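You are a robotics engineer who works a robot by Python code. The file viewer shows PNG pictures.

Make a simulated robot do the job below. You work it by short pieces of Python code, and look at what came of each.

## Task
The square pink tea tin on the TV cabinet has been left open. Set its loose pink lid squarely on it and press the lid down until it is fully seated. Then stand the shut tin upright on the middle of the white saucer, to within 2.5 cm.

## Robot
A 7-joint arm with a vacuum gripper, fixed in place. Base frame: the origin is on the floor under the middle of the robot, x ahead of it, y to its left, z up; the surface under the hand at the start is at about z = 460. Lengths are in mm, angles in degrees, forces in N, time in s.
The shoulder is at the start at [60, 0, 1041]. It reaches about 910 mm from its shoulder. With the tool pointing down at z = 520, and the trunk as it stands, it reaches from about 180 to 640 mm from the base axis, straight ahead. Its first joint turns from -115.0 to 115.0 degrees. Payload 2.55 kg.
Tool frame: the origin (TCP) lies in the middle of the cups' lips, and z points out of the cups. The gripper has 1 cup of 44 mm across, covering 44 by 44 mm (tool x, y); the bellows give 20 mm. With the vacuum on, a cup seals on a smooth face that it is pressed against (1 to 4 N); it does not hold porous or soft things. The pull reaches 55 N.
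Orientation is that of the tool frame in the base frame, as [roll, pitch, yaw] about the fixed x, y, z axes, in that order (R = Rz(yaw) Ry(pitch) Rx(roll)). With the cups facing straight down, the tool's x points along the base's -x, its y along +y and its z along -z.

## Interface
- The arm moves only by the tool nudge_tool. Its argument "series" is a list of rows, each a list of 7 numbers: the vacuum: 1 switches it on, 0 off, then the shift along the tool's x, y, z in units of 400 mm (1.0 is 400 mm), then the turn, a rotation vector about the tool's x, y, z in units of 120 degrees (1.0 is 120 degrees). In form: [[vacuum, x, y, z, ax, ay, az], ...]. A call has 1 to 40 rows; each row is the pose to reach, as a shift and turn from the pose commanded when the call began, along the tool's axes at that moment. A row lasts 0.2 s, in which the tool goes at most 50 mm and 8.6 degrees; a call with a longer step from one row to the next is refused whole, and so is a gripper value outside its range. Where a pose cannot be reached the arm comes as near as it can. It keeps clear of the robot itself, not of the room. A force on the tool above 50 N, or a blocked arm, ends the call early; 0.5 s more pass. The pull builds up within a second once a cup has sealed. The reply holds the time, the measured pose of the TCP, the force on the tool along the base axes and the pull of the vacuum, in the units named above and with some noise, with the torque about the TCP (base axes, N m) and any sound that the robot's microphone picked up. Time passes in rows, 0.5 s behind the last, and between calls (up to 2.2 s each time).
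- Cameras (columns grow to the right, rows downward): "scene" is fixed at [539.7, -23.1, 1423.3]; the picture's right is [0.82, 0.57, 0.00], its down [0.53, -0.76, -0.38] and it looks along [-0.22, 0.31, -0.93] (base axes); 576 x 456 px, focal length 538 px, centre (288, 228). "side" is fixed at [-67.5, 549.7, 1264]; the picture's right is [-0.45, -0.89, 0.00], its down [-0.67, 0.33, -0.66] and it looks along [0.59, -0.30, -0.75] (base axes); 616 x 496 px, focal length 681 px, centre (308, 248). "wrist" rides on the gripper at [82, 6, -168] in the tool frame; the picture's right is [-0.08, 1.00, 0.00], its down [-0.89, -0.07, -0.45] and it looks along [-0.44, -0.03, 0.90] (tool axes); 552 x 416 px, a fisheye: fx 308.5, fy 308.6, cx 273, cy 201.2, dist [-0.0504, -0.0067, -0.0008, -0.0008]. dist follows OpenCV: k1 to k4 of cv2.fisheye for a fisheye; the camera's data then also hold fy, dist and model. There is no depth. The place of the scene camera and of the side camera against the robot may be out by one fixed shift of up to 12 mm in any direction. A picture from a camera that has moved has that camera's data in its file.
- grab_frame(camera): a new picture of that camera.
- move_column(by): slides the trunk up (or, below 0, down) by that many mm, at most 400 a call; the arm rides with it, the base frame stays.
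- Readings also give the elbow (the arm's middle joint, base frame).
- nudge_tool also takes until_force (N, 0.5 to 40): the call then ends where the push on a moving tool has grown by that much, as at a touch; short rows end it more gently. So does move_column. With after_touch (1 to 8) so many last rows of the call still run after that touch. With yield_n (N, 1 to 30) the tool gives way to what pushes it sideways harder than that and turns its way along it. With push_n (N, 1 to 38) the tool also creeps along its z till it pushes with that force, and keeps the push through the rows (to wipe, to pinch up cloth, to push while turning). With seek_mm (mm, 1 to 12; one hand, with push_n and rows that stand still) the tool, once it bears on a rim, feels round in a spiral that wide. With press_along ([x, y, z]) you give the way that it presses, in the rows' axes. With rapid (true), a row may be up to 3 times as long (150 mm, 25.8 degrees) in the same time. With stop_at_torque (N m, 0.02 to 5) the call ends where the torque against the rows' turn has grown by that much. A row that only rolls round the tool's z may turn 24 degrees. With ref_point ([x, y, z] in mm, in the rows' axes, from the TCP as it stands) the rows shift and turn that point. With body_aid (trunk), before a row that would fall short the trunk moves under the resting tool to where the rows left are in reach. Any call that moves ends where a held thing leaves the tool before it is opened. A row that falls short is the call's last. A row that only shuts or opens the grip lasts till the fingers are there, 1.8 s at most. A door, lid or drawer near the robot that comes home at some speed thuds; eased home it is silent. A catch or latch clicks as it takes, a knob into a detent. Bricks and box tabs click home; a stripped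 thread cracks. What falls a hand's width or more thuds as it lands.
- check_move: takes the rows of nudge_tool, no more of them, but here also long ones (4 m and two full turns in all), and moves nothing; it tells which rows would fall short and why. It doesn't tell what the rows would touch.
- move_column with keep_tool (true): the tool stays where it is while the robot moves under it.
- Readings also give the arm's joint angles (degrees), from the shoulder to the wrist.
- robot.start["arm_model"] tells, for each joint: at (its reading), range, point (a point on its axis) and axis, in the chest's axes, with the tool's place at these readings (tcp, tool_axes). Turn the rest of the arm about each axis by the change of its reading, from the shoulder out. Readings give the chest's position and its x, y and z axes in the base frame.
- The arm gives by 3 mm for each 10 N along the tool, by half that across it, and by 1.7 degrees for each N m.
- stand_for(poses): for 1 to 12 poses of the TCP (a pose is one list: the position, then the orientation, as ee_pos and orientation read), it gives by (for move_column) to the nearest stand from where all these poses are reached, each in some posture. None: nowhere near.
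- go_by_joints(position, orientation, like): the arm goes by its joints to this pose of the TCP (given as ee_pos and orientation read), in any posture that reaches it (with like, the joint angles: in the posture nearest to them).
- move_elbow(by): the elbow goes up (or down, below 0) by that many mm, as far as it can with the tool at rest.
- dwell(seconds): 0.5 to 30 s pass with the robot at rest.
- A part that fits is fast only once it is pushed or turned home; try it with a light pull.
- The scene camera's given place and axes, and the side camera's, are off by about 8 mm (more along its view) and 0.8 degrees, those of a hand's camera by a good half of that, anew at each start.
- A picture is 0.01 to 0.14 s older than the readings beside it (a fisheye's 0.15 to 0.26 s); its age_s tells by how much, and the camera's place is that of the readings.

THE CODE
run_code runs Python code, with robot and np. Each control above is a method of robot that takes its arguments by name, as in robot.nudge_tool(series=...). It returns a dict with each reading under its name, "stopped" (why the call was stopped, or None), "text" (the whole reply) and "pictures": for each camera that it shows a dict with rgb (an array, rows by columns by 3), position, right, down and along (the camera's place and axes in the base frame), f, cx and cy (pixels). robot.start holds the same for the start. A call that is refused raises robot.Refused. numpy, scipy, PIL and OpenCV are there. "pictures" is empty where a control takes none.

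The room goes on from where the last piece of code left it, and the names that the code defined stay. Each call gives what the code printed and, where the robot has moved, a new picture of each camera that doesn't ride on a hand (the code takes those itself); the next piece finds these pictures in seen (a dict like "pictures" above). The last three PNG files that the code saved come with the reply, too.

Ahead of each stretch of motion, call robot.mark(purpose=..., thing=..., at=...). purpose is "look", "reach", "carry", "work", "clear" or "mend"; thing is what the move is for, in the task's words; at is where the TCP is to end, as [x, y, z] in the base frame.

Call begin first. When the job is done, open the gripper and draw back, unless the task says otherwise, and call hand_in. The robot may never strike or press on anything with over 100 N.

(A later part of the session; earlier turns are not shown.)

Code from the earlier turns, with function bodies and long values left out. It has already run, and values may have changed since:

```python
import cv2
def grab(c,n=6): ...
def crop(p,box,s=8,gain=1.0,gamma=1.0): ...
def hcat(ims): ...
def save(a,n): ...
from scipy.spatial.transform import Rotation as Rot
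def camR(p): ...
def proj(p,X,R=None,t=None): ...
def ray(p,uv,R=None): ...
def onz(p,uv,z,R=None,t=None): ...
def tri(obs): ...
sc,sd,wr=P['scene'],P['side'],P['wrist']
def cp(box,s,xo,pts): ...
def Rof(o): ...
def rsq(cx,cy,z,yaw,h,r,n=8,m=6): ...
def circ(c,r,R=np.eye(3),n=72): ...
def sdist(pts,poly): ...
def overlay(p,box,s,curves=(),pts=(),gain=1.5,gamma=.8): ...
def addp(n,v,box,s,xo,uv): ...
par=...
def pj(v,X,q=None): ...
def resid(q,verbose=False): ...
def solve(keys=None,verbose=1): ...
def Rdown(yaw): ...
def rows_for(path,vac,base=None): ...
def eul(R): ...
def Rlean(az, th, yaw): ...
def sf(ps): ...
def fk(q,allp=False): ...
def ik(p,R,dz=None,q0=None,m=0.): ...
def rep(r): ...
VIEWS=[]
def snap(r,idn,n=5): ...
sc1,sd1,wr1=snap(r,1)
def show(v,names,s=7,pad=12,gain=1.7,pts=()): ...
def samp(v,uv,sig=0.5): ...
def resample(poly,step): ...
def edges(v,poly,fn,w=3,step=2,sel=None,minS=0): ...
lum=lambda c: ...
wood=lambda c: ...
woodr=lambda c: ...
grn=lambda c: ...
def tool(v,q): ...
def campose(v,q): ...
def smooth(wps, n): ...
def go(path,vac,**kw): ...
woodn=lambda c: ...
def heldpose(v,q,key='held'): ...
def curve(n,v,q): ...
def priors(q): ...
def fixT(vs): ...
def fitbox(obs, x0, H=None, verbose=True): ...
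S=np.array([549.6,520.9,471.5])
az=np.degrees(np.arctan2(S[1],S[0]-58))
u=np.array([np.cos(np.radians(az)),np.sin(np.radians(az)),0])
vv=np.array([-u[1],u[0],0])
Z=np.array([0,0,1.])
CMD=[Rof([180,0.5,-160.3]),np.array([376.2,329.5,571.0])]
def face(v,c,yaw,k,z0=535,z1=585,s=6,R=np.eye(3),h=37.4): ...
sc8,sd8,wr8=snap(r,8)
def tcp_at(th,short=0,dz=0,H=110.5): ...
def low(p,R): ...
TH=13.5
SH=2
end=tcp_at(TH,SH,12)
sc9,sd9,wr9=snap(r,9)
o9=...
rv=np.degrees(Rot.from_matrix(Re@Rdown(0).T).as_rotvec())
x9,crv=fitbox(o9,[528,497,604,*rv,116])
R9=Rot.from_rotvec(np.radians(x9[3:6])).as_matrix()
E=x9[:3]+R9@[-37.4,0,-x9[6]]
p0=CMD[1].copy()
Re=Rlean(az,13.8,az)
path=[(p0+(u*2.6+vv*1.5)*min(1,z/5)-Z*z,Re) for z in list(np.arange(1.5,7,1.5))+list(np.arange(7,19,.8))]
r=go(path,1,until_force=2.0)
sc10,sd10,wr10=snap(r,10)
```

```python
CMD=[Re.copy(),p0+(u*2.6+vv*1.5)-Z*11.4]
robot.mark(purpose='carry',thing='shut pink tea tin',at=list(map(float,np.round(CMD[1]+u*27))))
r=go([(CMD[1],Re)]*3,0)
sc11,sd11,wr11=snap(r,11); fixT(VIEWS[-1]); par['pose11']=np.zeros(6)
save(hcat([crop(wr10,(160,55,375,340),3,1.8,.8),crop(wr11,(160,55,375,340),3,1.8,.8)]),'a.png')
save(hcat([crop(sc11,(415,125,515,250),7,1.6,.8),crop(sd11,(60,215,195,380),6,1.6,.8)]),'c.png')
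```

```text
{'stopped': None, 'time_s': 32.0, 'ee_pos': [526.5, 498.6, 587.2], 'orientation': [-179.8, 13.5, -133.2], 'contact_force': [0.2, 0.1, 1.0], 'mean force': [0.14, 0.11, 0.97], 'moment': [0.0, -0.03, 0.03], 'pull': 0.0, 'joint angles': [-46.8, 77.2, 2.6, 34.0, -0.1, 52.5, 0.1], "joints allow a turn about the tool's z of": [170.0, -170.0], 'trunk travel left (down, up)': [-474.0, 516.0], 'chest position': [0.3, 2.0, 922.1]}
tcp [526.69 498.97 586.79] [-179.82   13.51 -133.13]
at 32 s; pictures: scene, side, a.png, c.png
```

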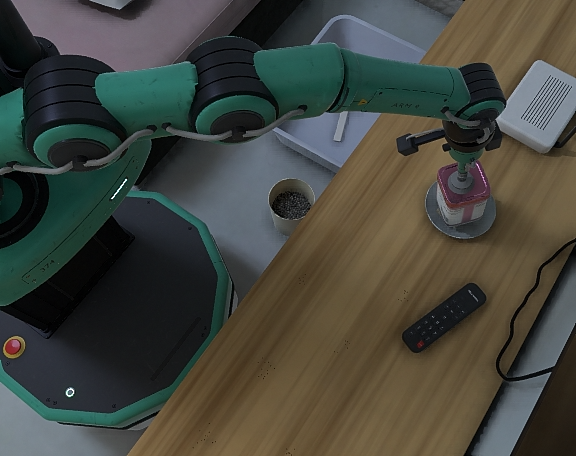

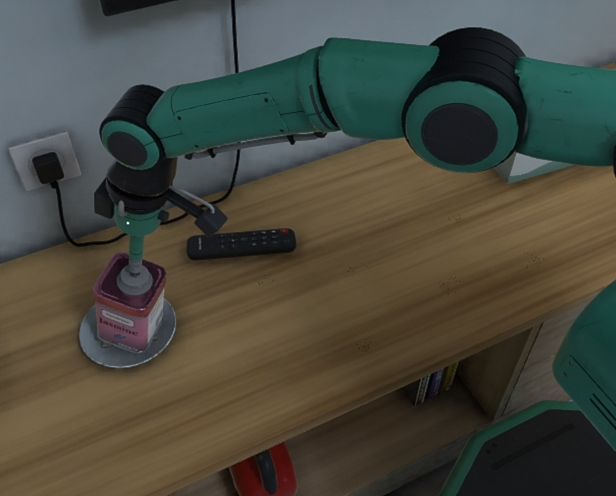

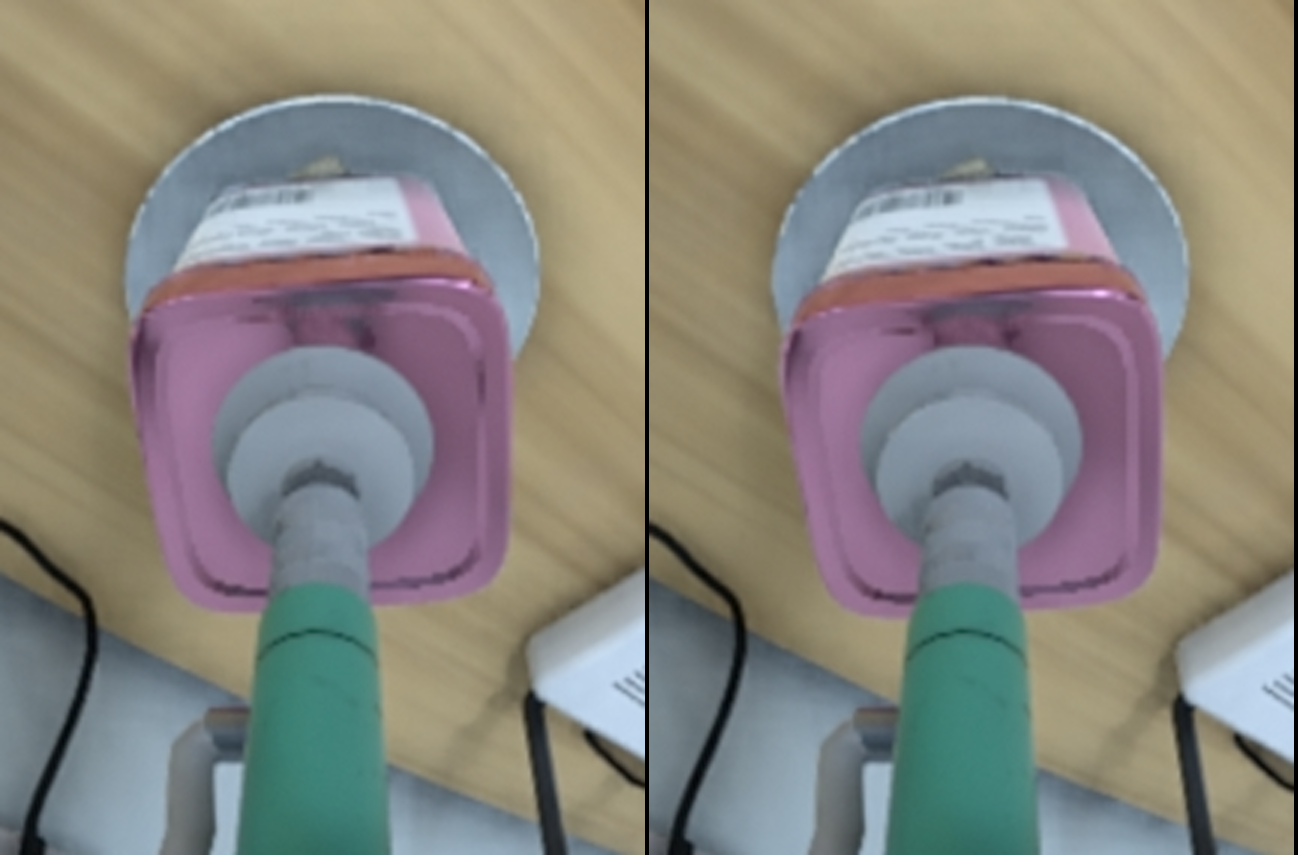

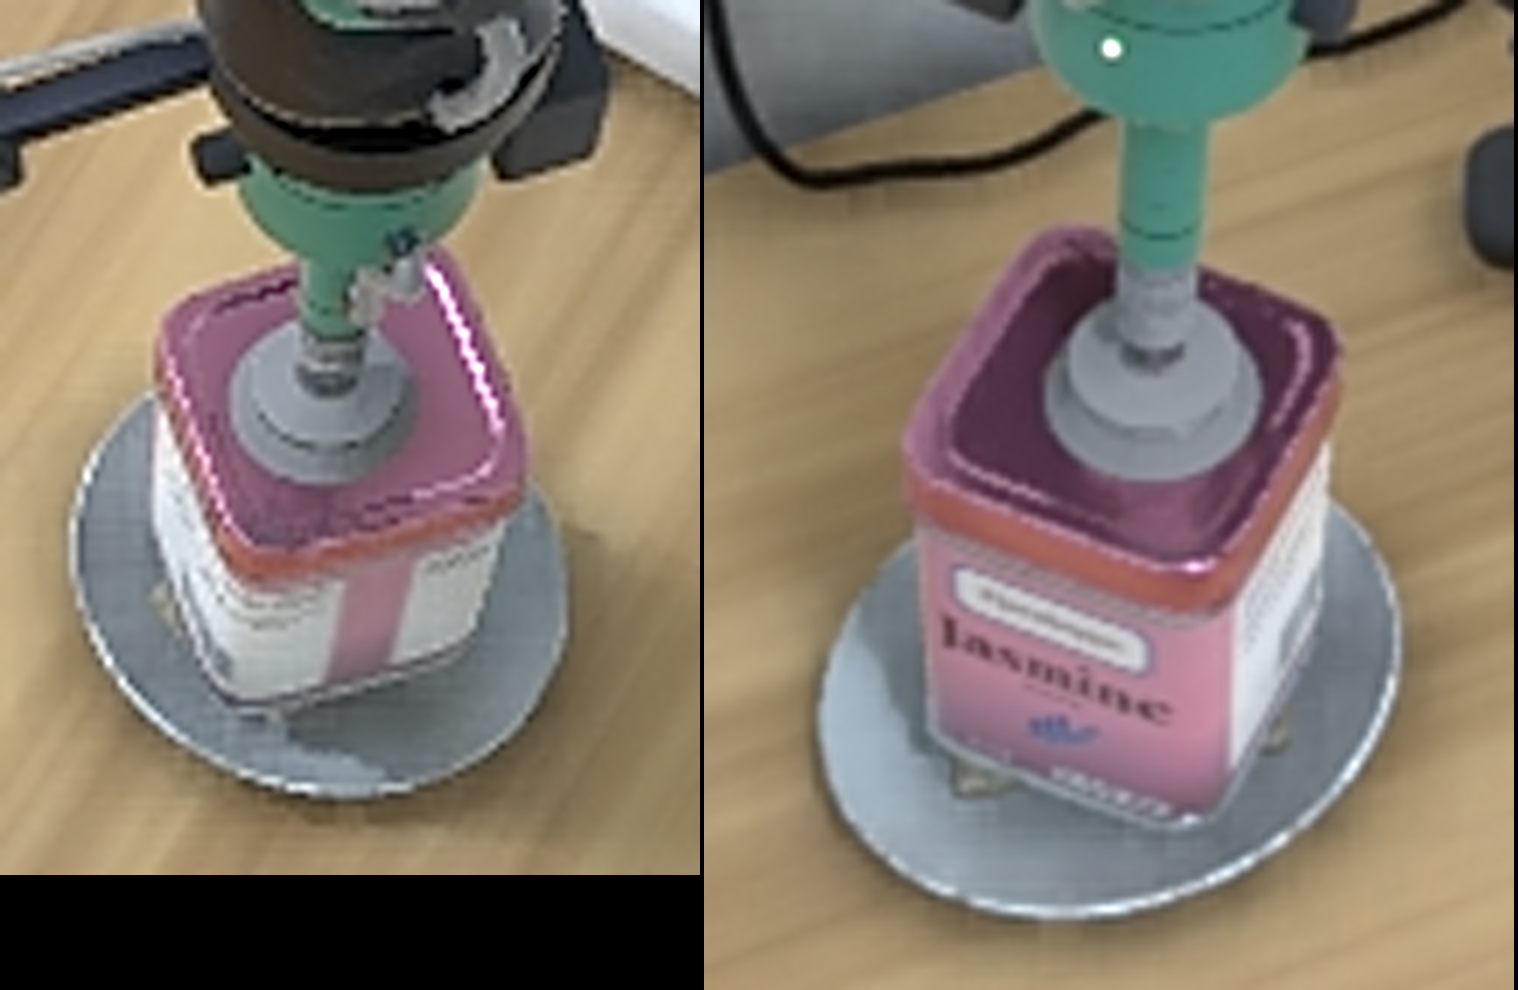

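```python
def zt(l): return np.sin(np.radians(l))*u-np.cos(np.radians(l))*Z
def xt(l): return np.cos(np.radians(l))*u+np.sin(np.radians(l))*Z
P0=CMD[1].copy(); C0=P0-5*zt(13.8)-21*xt(13.8)
E0=P0-34.2*xt(13.8)+111*zt(13.8); print('E',E0,(E0-S)@u)
path=[];n=12
for i in range(1,n+1):
    s=i/n; s=s*s*(3-2*s); a=np.radians(12.3*s); l=13.8+4.7*s; comp=5+2*min(1,i/3)
    d=C0-E0; du,dz=d@u,d@Z
    C=E0+u*(du*np.cos(a)+dz*np.sin(a))+Z*(-du*np.sin(a)+dz*np.cos(a))
    path.append((C+21*xt(l)+comp*zt(l),Rlean(az,l,az)))
path+=[path[-1]]*2
print(path[-1][0]-P0)
chk=robot.check_move(series=rows_for(path,0))['text']; print(chk)
if chk.startswith('every'):
    r=go(path,0)
    sc12,sd12,wr12=snap(r,12); fixT(VIEWS[-1]); par['pose12']=np.zeros(6)
    save(hcat([crop(wr11,(160,35,375,340),3,1.8,.8),crop(wr12,(160,35,375,340),3,1.8,.8)]),'a.png')
    save(hcat([crop(sc12,(415,125,515,250),7,1.6,.8),crop(sd12,(60,215,195,380),6,1.6,.8)]),'c.png')
```

```text
E [524.11 495.35 471.58] -36.07624001016408
[17.54 18.59  0.38]
every row is in reach
{'stopped': None, 'time_s': 34.9, 'ee_pos': [545.2, 517.6, 587.4], 'orientation': [180.0, 18.3, -133.3], 'contact_force': [-1.1, -0.8, 0.5], 'mean force': [0.59, -0.33, 1.07], 'moment': [-0.01, 0.04, -0.01], 'pull': 0.1, 'joint angles': [-46.7, 81.0, 1.0, 29.9, 0.2, 49.9, -0.1], "joints allow a turn about the tool's z of": [170.0, -170.0], 'trunk travel left (down, up)': [-474.0, 516.0], 'chest position': [0.3, 2.0, 922.1]}
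tcp [545.59 517.91 587.62] [ 179.99   18.24 -133.23]
at 35 s; pictures: scene, side, a.png, c.png
```

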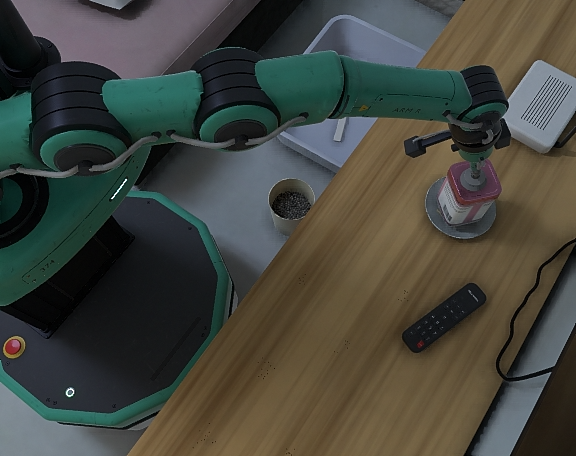

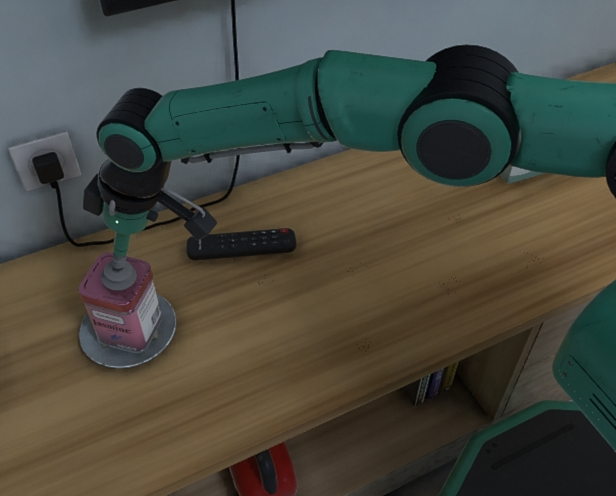

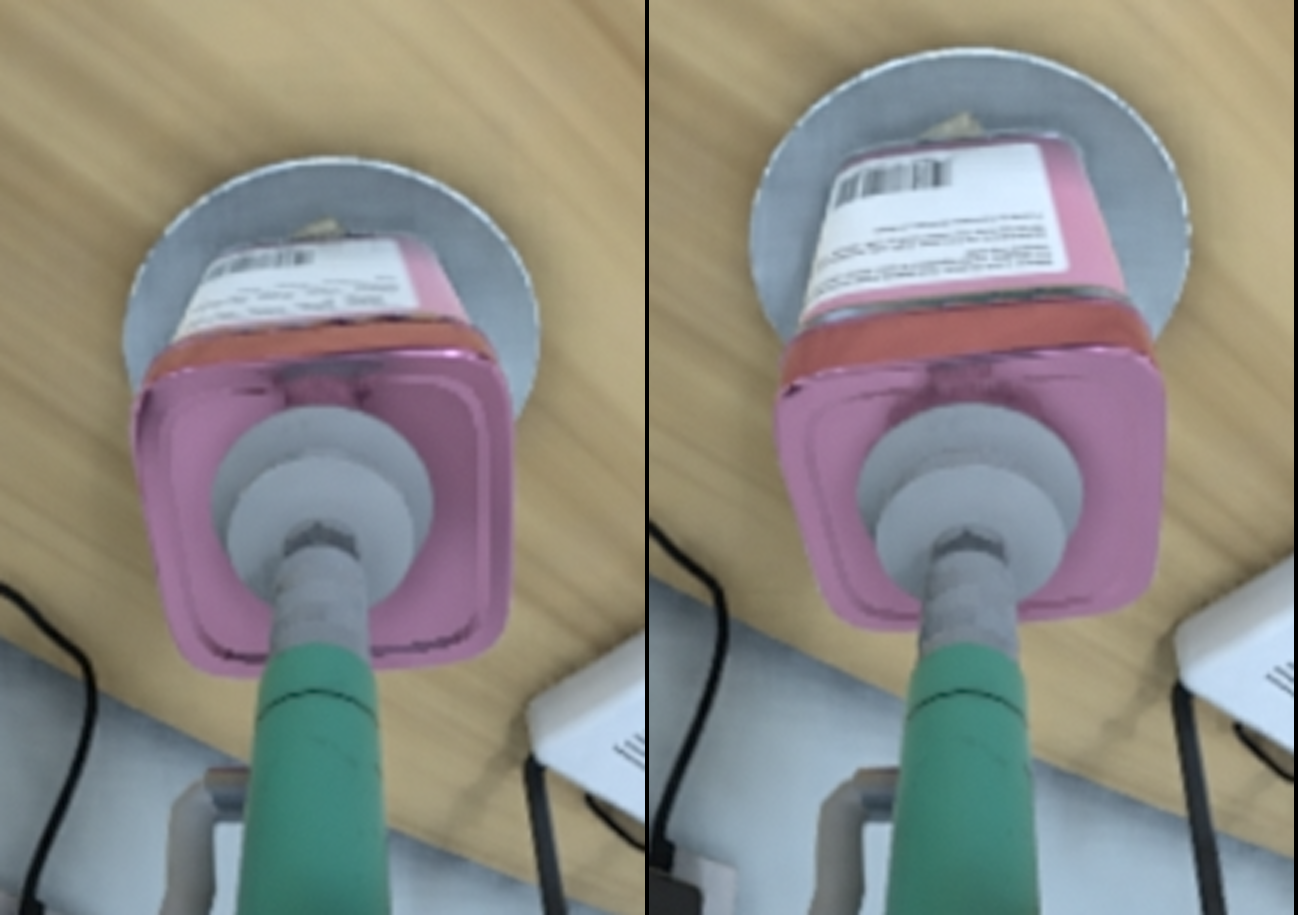

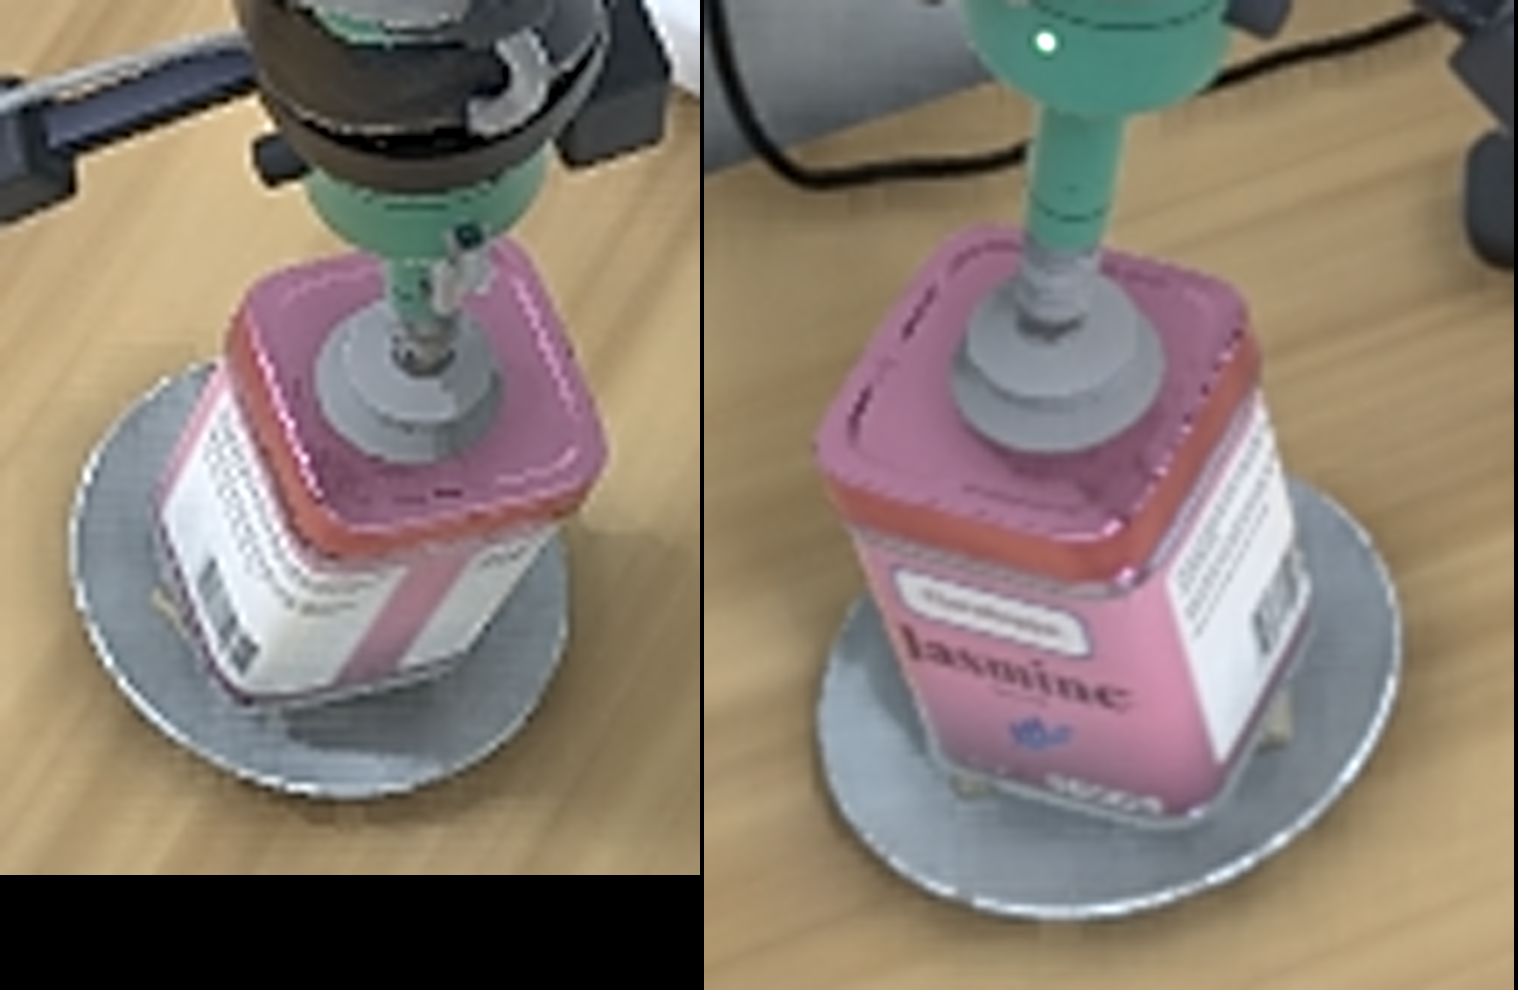

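```python
o12=[(sc12,'top',cp((415,125),7,0,[(370,250),(300,268),(258,288),(240,320),(268,395),(300,470),(345,528),(430,522),(510,503),(580,480),(607,443),(585,380),(550,300),(520,248)])),
(sc12,'skirt',cp((415,125),7,0,[(226,360),(255,440),(288,515),(335,562),(420,553),(500,532),(565,512)])),
(sc12,'bot',cp((415,125),7,0,[(155,540),(180,610),(212,680),(255,710),(340,692),(420,670)])),
(sd12,'top',cp((60,215),6,704,[(985,226),(935,248),(885,320),(840,390),(815,445),(850,482),(940,506),(1030,528),(1090,533),(1140,490),(1195,410),(1248,320),(1215,280),(1130,256)])),
(sd12,'skirt',cp((60,215),6,704,[(835,510),(880,535),(970,558),(1060,582),(1110,582),(1160,530),(1210,455),(1258,378)])),
(sd12,'bot',cp((60,215),6,704,[(930,760),(980,782),(1070,807),(1150,829),(1200,820),(1245,755),(1290,675),(1315,625)]))]
x12,crv=fitbox(o12,[548,519,586,0,0,50,115])
print('off centre',x12[:2]-par['saucer'][:2])
save(hcat([crop(wr12,(195,70,340,180),6,1.7,.8),crop(wr1,(315,160,425,270),6,1.8,.8)]),'a.png')
save(hcat([overlay(sc12,(415,145,515,250),7,[pj(sc12,crv(n,x12)) for n in('top','bot')]),overlay(sd12,(60,235,195,380),5,[pj(sd12,crv(n,x12)) for n in('top','bot')])]),'b.png')
```

```text
top [545.46 517.58 587.31] eul [-0.03 -1.39 47.47] tilt 1.39 H 114.3 bottom [547.37 519.58 473.09] rms 0.55
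off centre [-4.64 -3.31]
at 35 s; pictures: a.png, b.png
```

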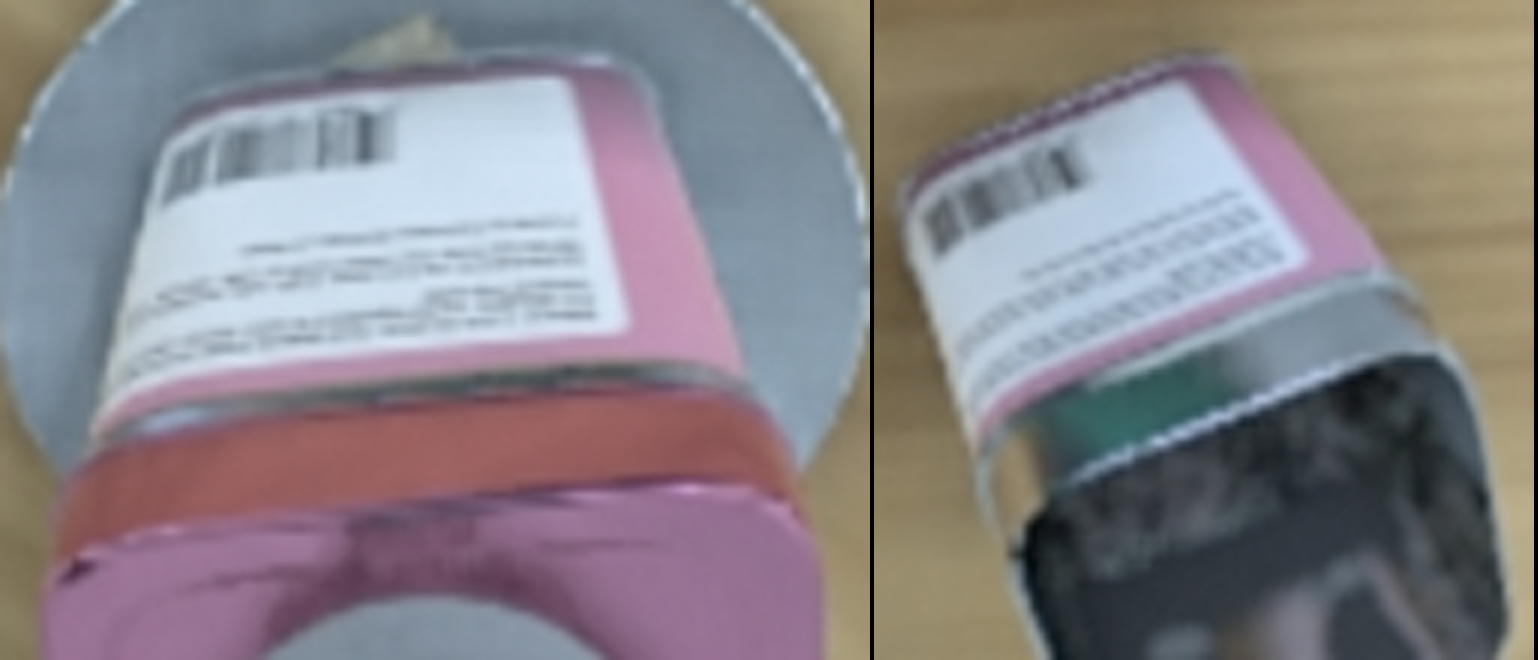

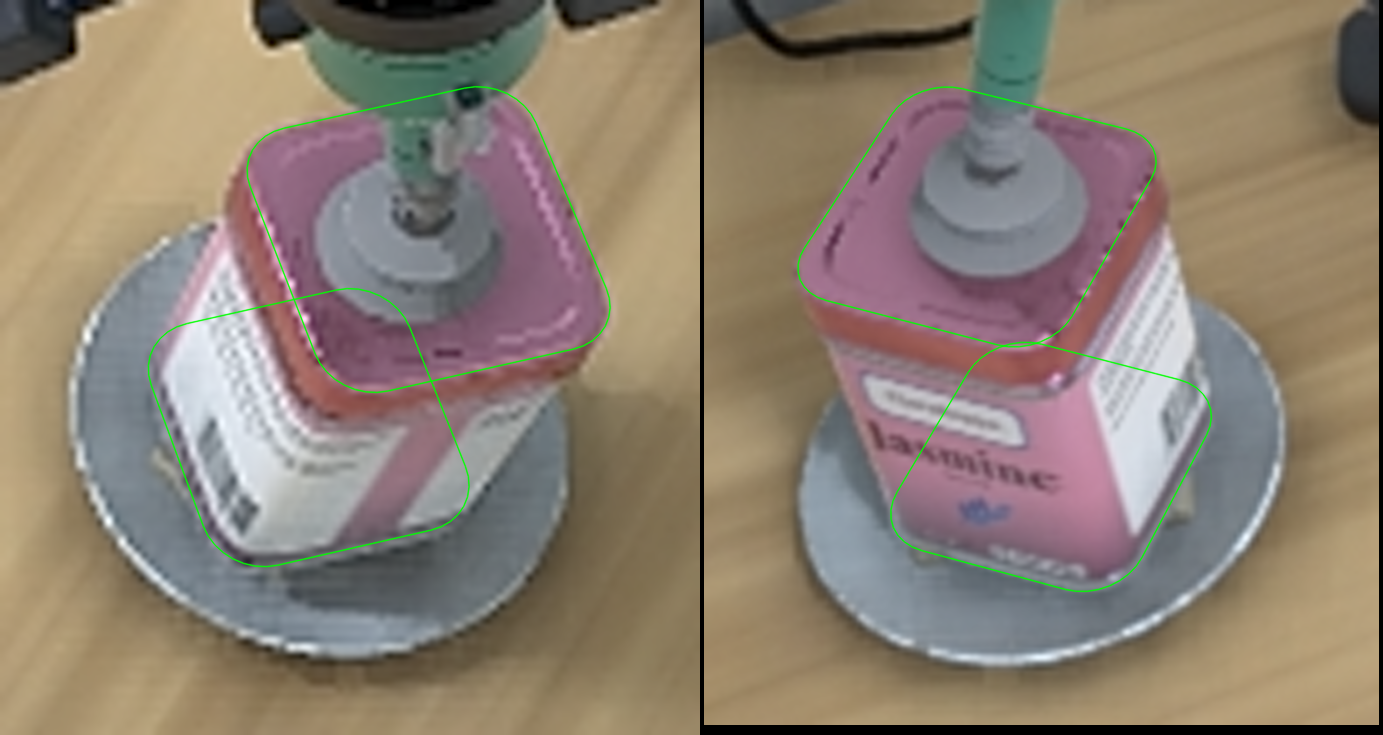

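```python
B=(160,35);xo=649
ow=[(wr12,'top',cp(B,3,xo,[(777,410),(790,490),(808,565),(830,615),(880,633),(910,632),(1030,624),(1100,617),(1145,590),(1160,520),(1167,430),(1160,370),(1110,347),(1020,351),(930,359),(850,370),(795,386)])),
(wr12,'skirt',cp((195,70),6,0,[(110,452),(200,430),(350,410),(500,394),(620,387),(720,398)])),
(wr12,'bot',cp((195,70),6,0,[(175,98),(230,76),(320,64),(450,52),(560,44),(630,55)]))]
xw,crv=fitbox(ow,[548,519,586,0,0,48,115])
def faceR(v,c,R,k,z0,z1,s=8,h=36.6):
    a=np.radians(90*k); n=np.array([np.cos(a),np.sin(a),0]); t=np.array([-n[1],n[0],0])
    ss,zz=np.meshgrid(np.arange(-30,30,1/s),np.arange(z1,z0,-1/s))
    X=(n*h+ss[...,None]*t+zz[...,None]*Z)@R.T+c
    uv=pj(v,X.reshape(-1,3)).reshape(X.shape[:2]+(2,))
    im=(255*(np.clip(samp(v,uv,0.01)*1.8,0,255)/255)**.8).astype(np.uint8).copy()
    for z in range(int(z0),int(z1),5):
        y=int((z1-z)*s); cv2.line(im,(0,y),(8,y),(0,255,0)); cv2.putText(im,str(z),(10,y+4),0,.35,(0,255,0)); cv2.line(im,(im.shape[1]-8,y),(im.shape[1],y),(0,255,0))
    return im
Rw=Rot.from_rotvec(np.radians(xw[3:6])).as_matrix(); Rt=Rot.from_euler('z',par['tin'][3],degrees=True).as_matrix(); c0=np.r_[par['tin'][:2],par['table']]
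save(hcat([faceR(wr1,c0,Rt,2,-5,125),faceR(wr12,xw[:3]-Rw[:,2]*xw[6],Rw,2,-5,125),faceR(wr,c0,Rt,2,-5,125)]),'a.png')
```

```text
top [545.98 520.72 587.34] eul [-1.73 -1.92 46.08] tilt 2.59 H 119.5 bottom [551.36 521.09 467.98] rms 0.75
at 35 s; pictures: a.png
```

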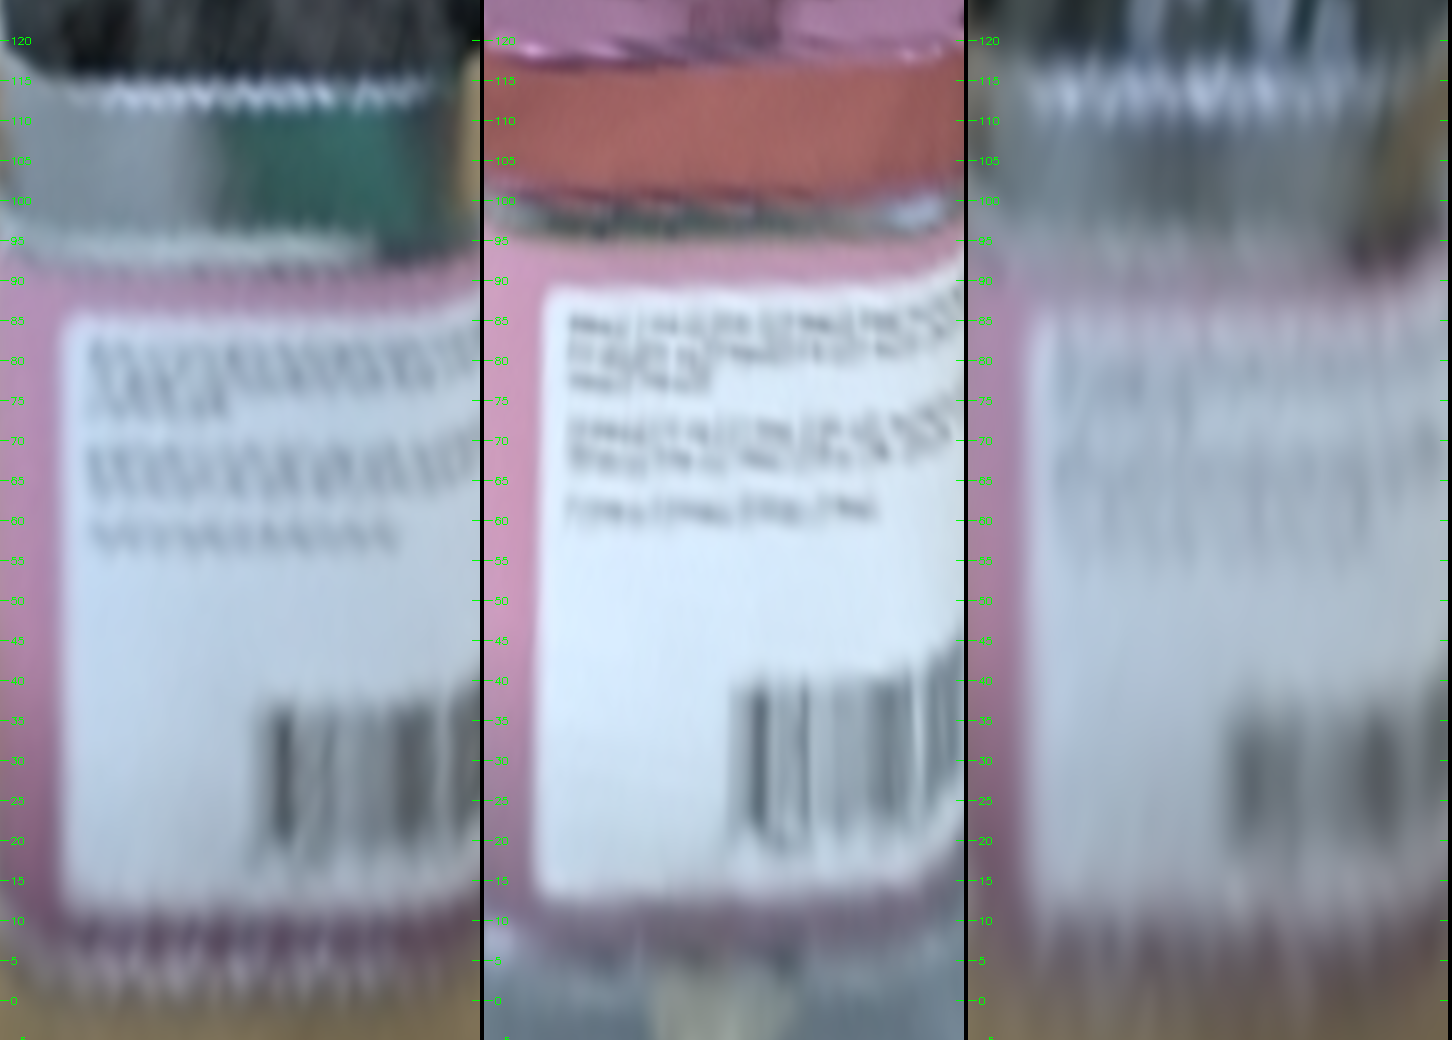

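```python
P0=CMD[1].copy(); end=P0-u*95+Z*100
robot.mark(purpose='clear',thing='shut pink tea tin',at=list(map(float,np.round(end))))
path=smooth([(P0,CMD[0]),(P0-zt(18.5)*30,CMD[0]),(P0-zt(18.5)*70,CMD[0]),(end,Rlean(az,13,az))],11)
chk=robot.check_move(series=rows_for(path,0))['text']; print(chk)
if chk.startswith('every'):
    r=go(path,0)
    sc13,sd13,wr13=snap(r,13); fixT(VIEWS[-1]); par['pose13']=np.zeros(6)
    save(crop(wr13,(120,120,420,416),3,1.7,.8),'a.png')
    save(hcat([crop(sc13,(415,125,515,250),7,1.6,.8),crop(sd13,(60,215,195,380),6,1.6,.8)]),'c.png')
```

```text
every row is in reach
{'stopped': None, 'time_s': 37.6, 'ee_pos': [479.9, 447.3, 688.1], 'orientation': [179.9, 13.1, -133.3], 'contact_force': [-0.2, -0.7, 0.4], 'moment': [0.03, 0.01, -0.05], 'pull': 0.2, 'joint angles': [-46.7, 43.7, 14.1, 63.3, 0.3, 45.7, -0.2], "joints allow a turn about the tool's z of": [170.0, -170.0], 'trunk travel left (down, up)': [-474.0, 516.0], 'chest position': [0.2, 1.8, 922.1]}
tcp [480.53 448.14 689.  ] [ 179.87   13.08 -133.24]
at 38 s; pictures: scene, side, a.png, c.png
```

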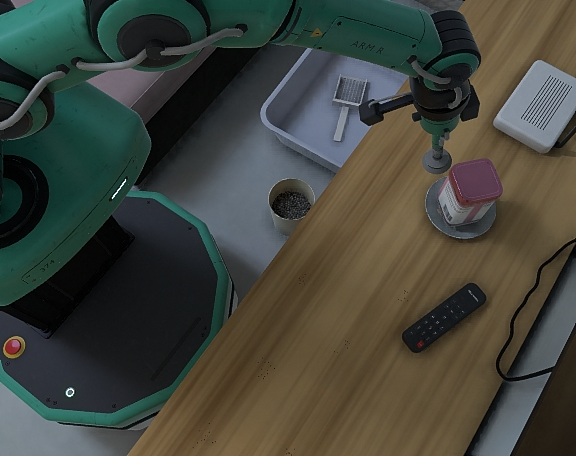

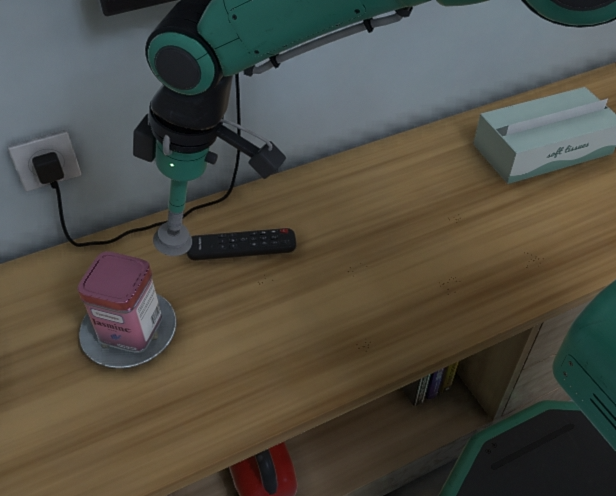

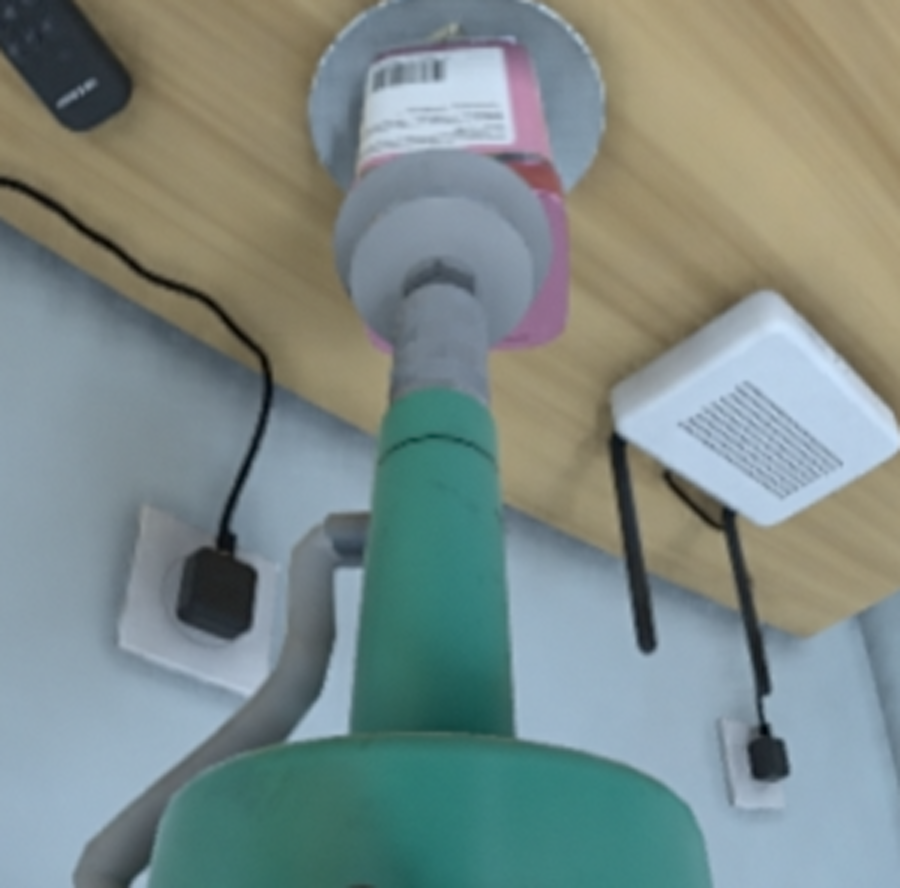

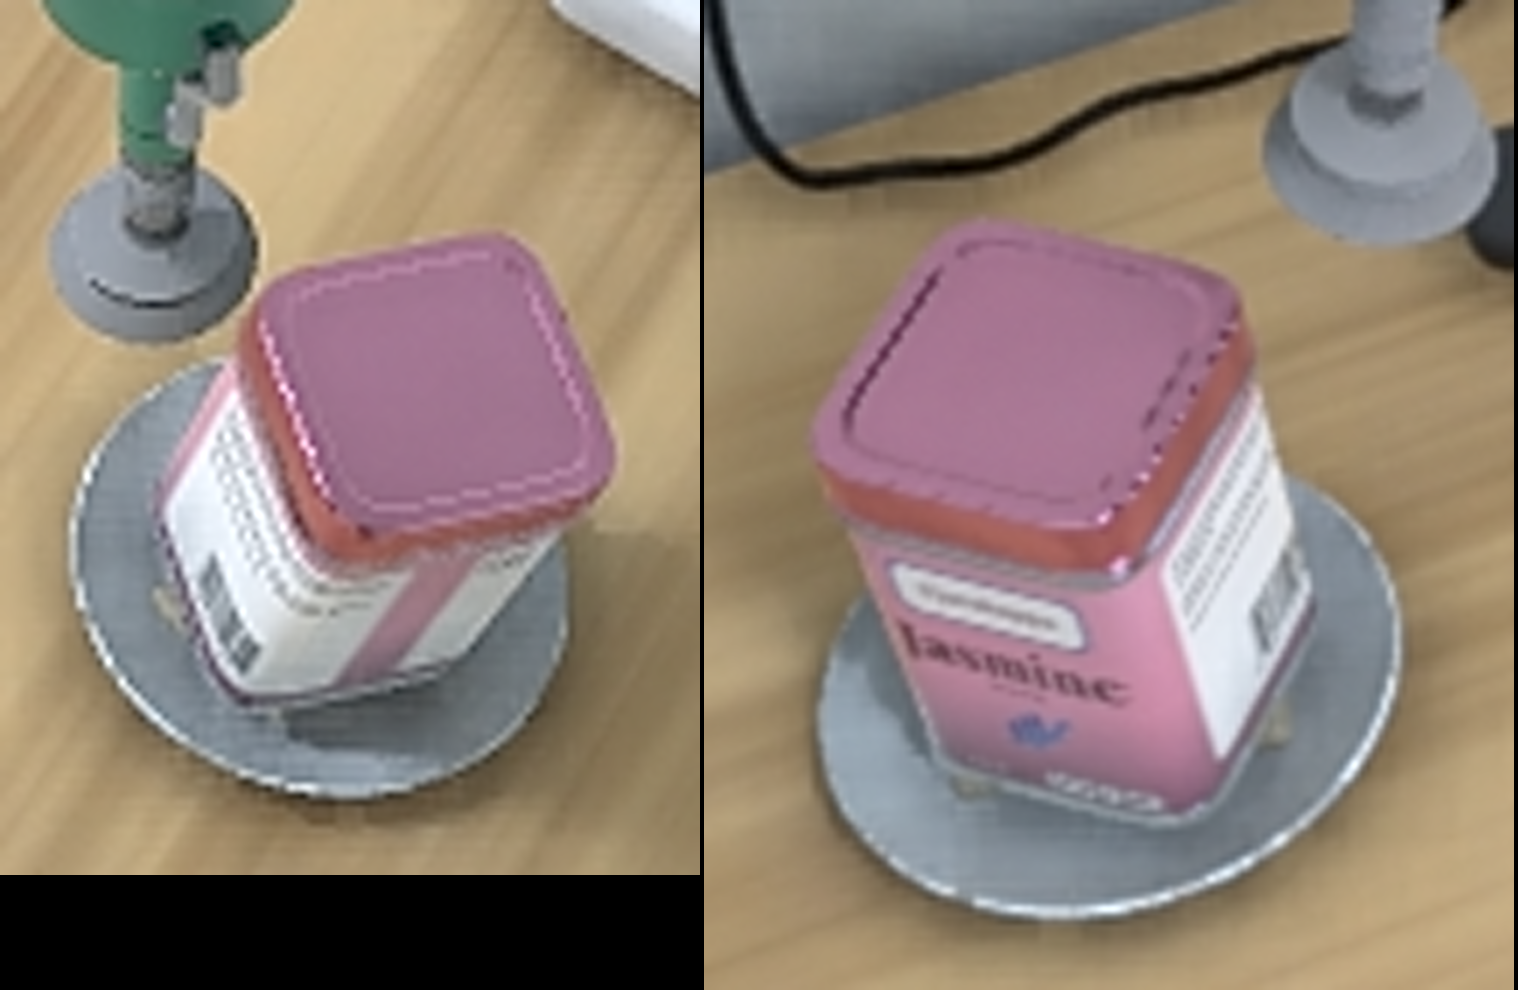

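```python
o13=[(sc13,'top',cp((415,125),7,0,[(480,232),(380,250),(305,268),(265,290),(250,320),(276,395),(308,470),(355,528),(440,522),(520,505),(588,485),(615,445),(593,380),(558,300),(528,250)])),
(sc13,'skirt',cp((415,125),7,0,[(236,360),(263,440),(295,515),(343,562),(425,553),(505,533),(572,514)])),
(sc13,'bot',cp((415,125),7,0,[(155,540),(182,610),(213,680),(255,710),(340,694),(420,672)])),
(sd13,'top',cp((60,215),6,704,[(980,219),(932,242),(882,312),(836,382),(811,438),(846,475),(936,499),(1026,520),(1086,525),(1136,483),(1190,403),(1242,312),(1210,272),(1125,248)])),
(sd13,'skirt',cp((60,215),6,704,[(831,503),(876,528),(966,551),(1056,573),(1106,574),(1156,523),(1206,448),(1253,370)])),
(sd13,'bot',cp((60,215),6,704,[(930,760),(980,782),(1070,807),(1150,828),(1200,819),(1245,755),(1290,675),(1315,625)]))]
x13,crv=fitbox(o13,[548,519,586,0,0,48,115])
print('off centre',x13[:2]-par['saucer'][:2],np.linalg.norm(x13[:2]-par['saucer'][:2]))
save(hcat([overlay(v,b,s,[pj(v,crv(n,x13)) for n in('top','bot')]+[pj(v,curve('saucer',v,par))]) for v,b,s in((sc13,(415,145,515,250),7),(sd13,(60,235,195,380),5))]),'a.png')
```

```text
top [547.24 518.   588.12] eul [ 0.31 -0.75 47.27] tilt 0.81 H 115.7 bottom [547.81 519.53 472.4 ] rms 0.49
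off centre [-2.85 -2.89] 4.062557820464243
at 38 s; pictures: a.png
```

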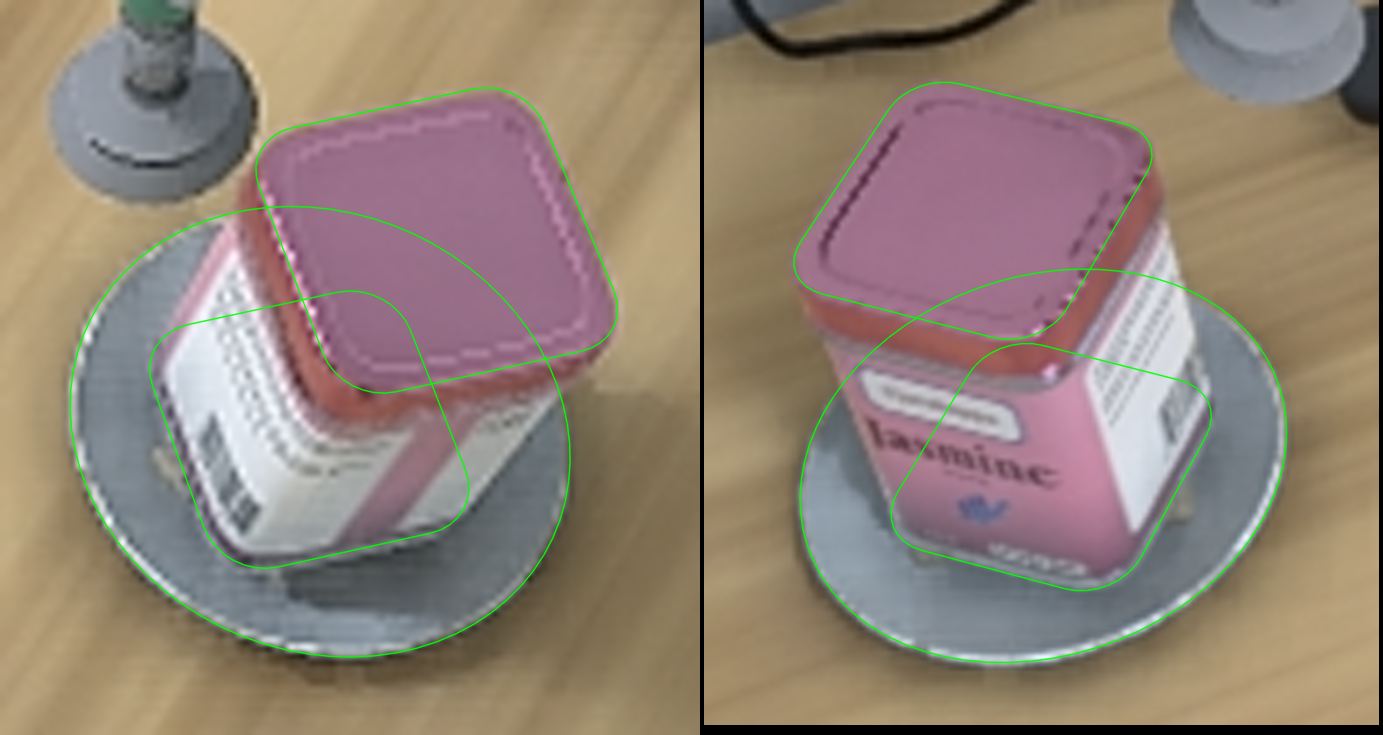

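Request:
hand_in()

```text
Handed in.
```

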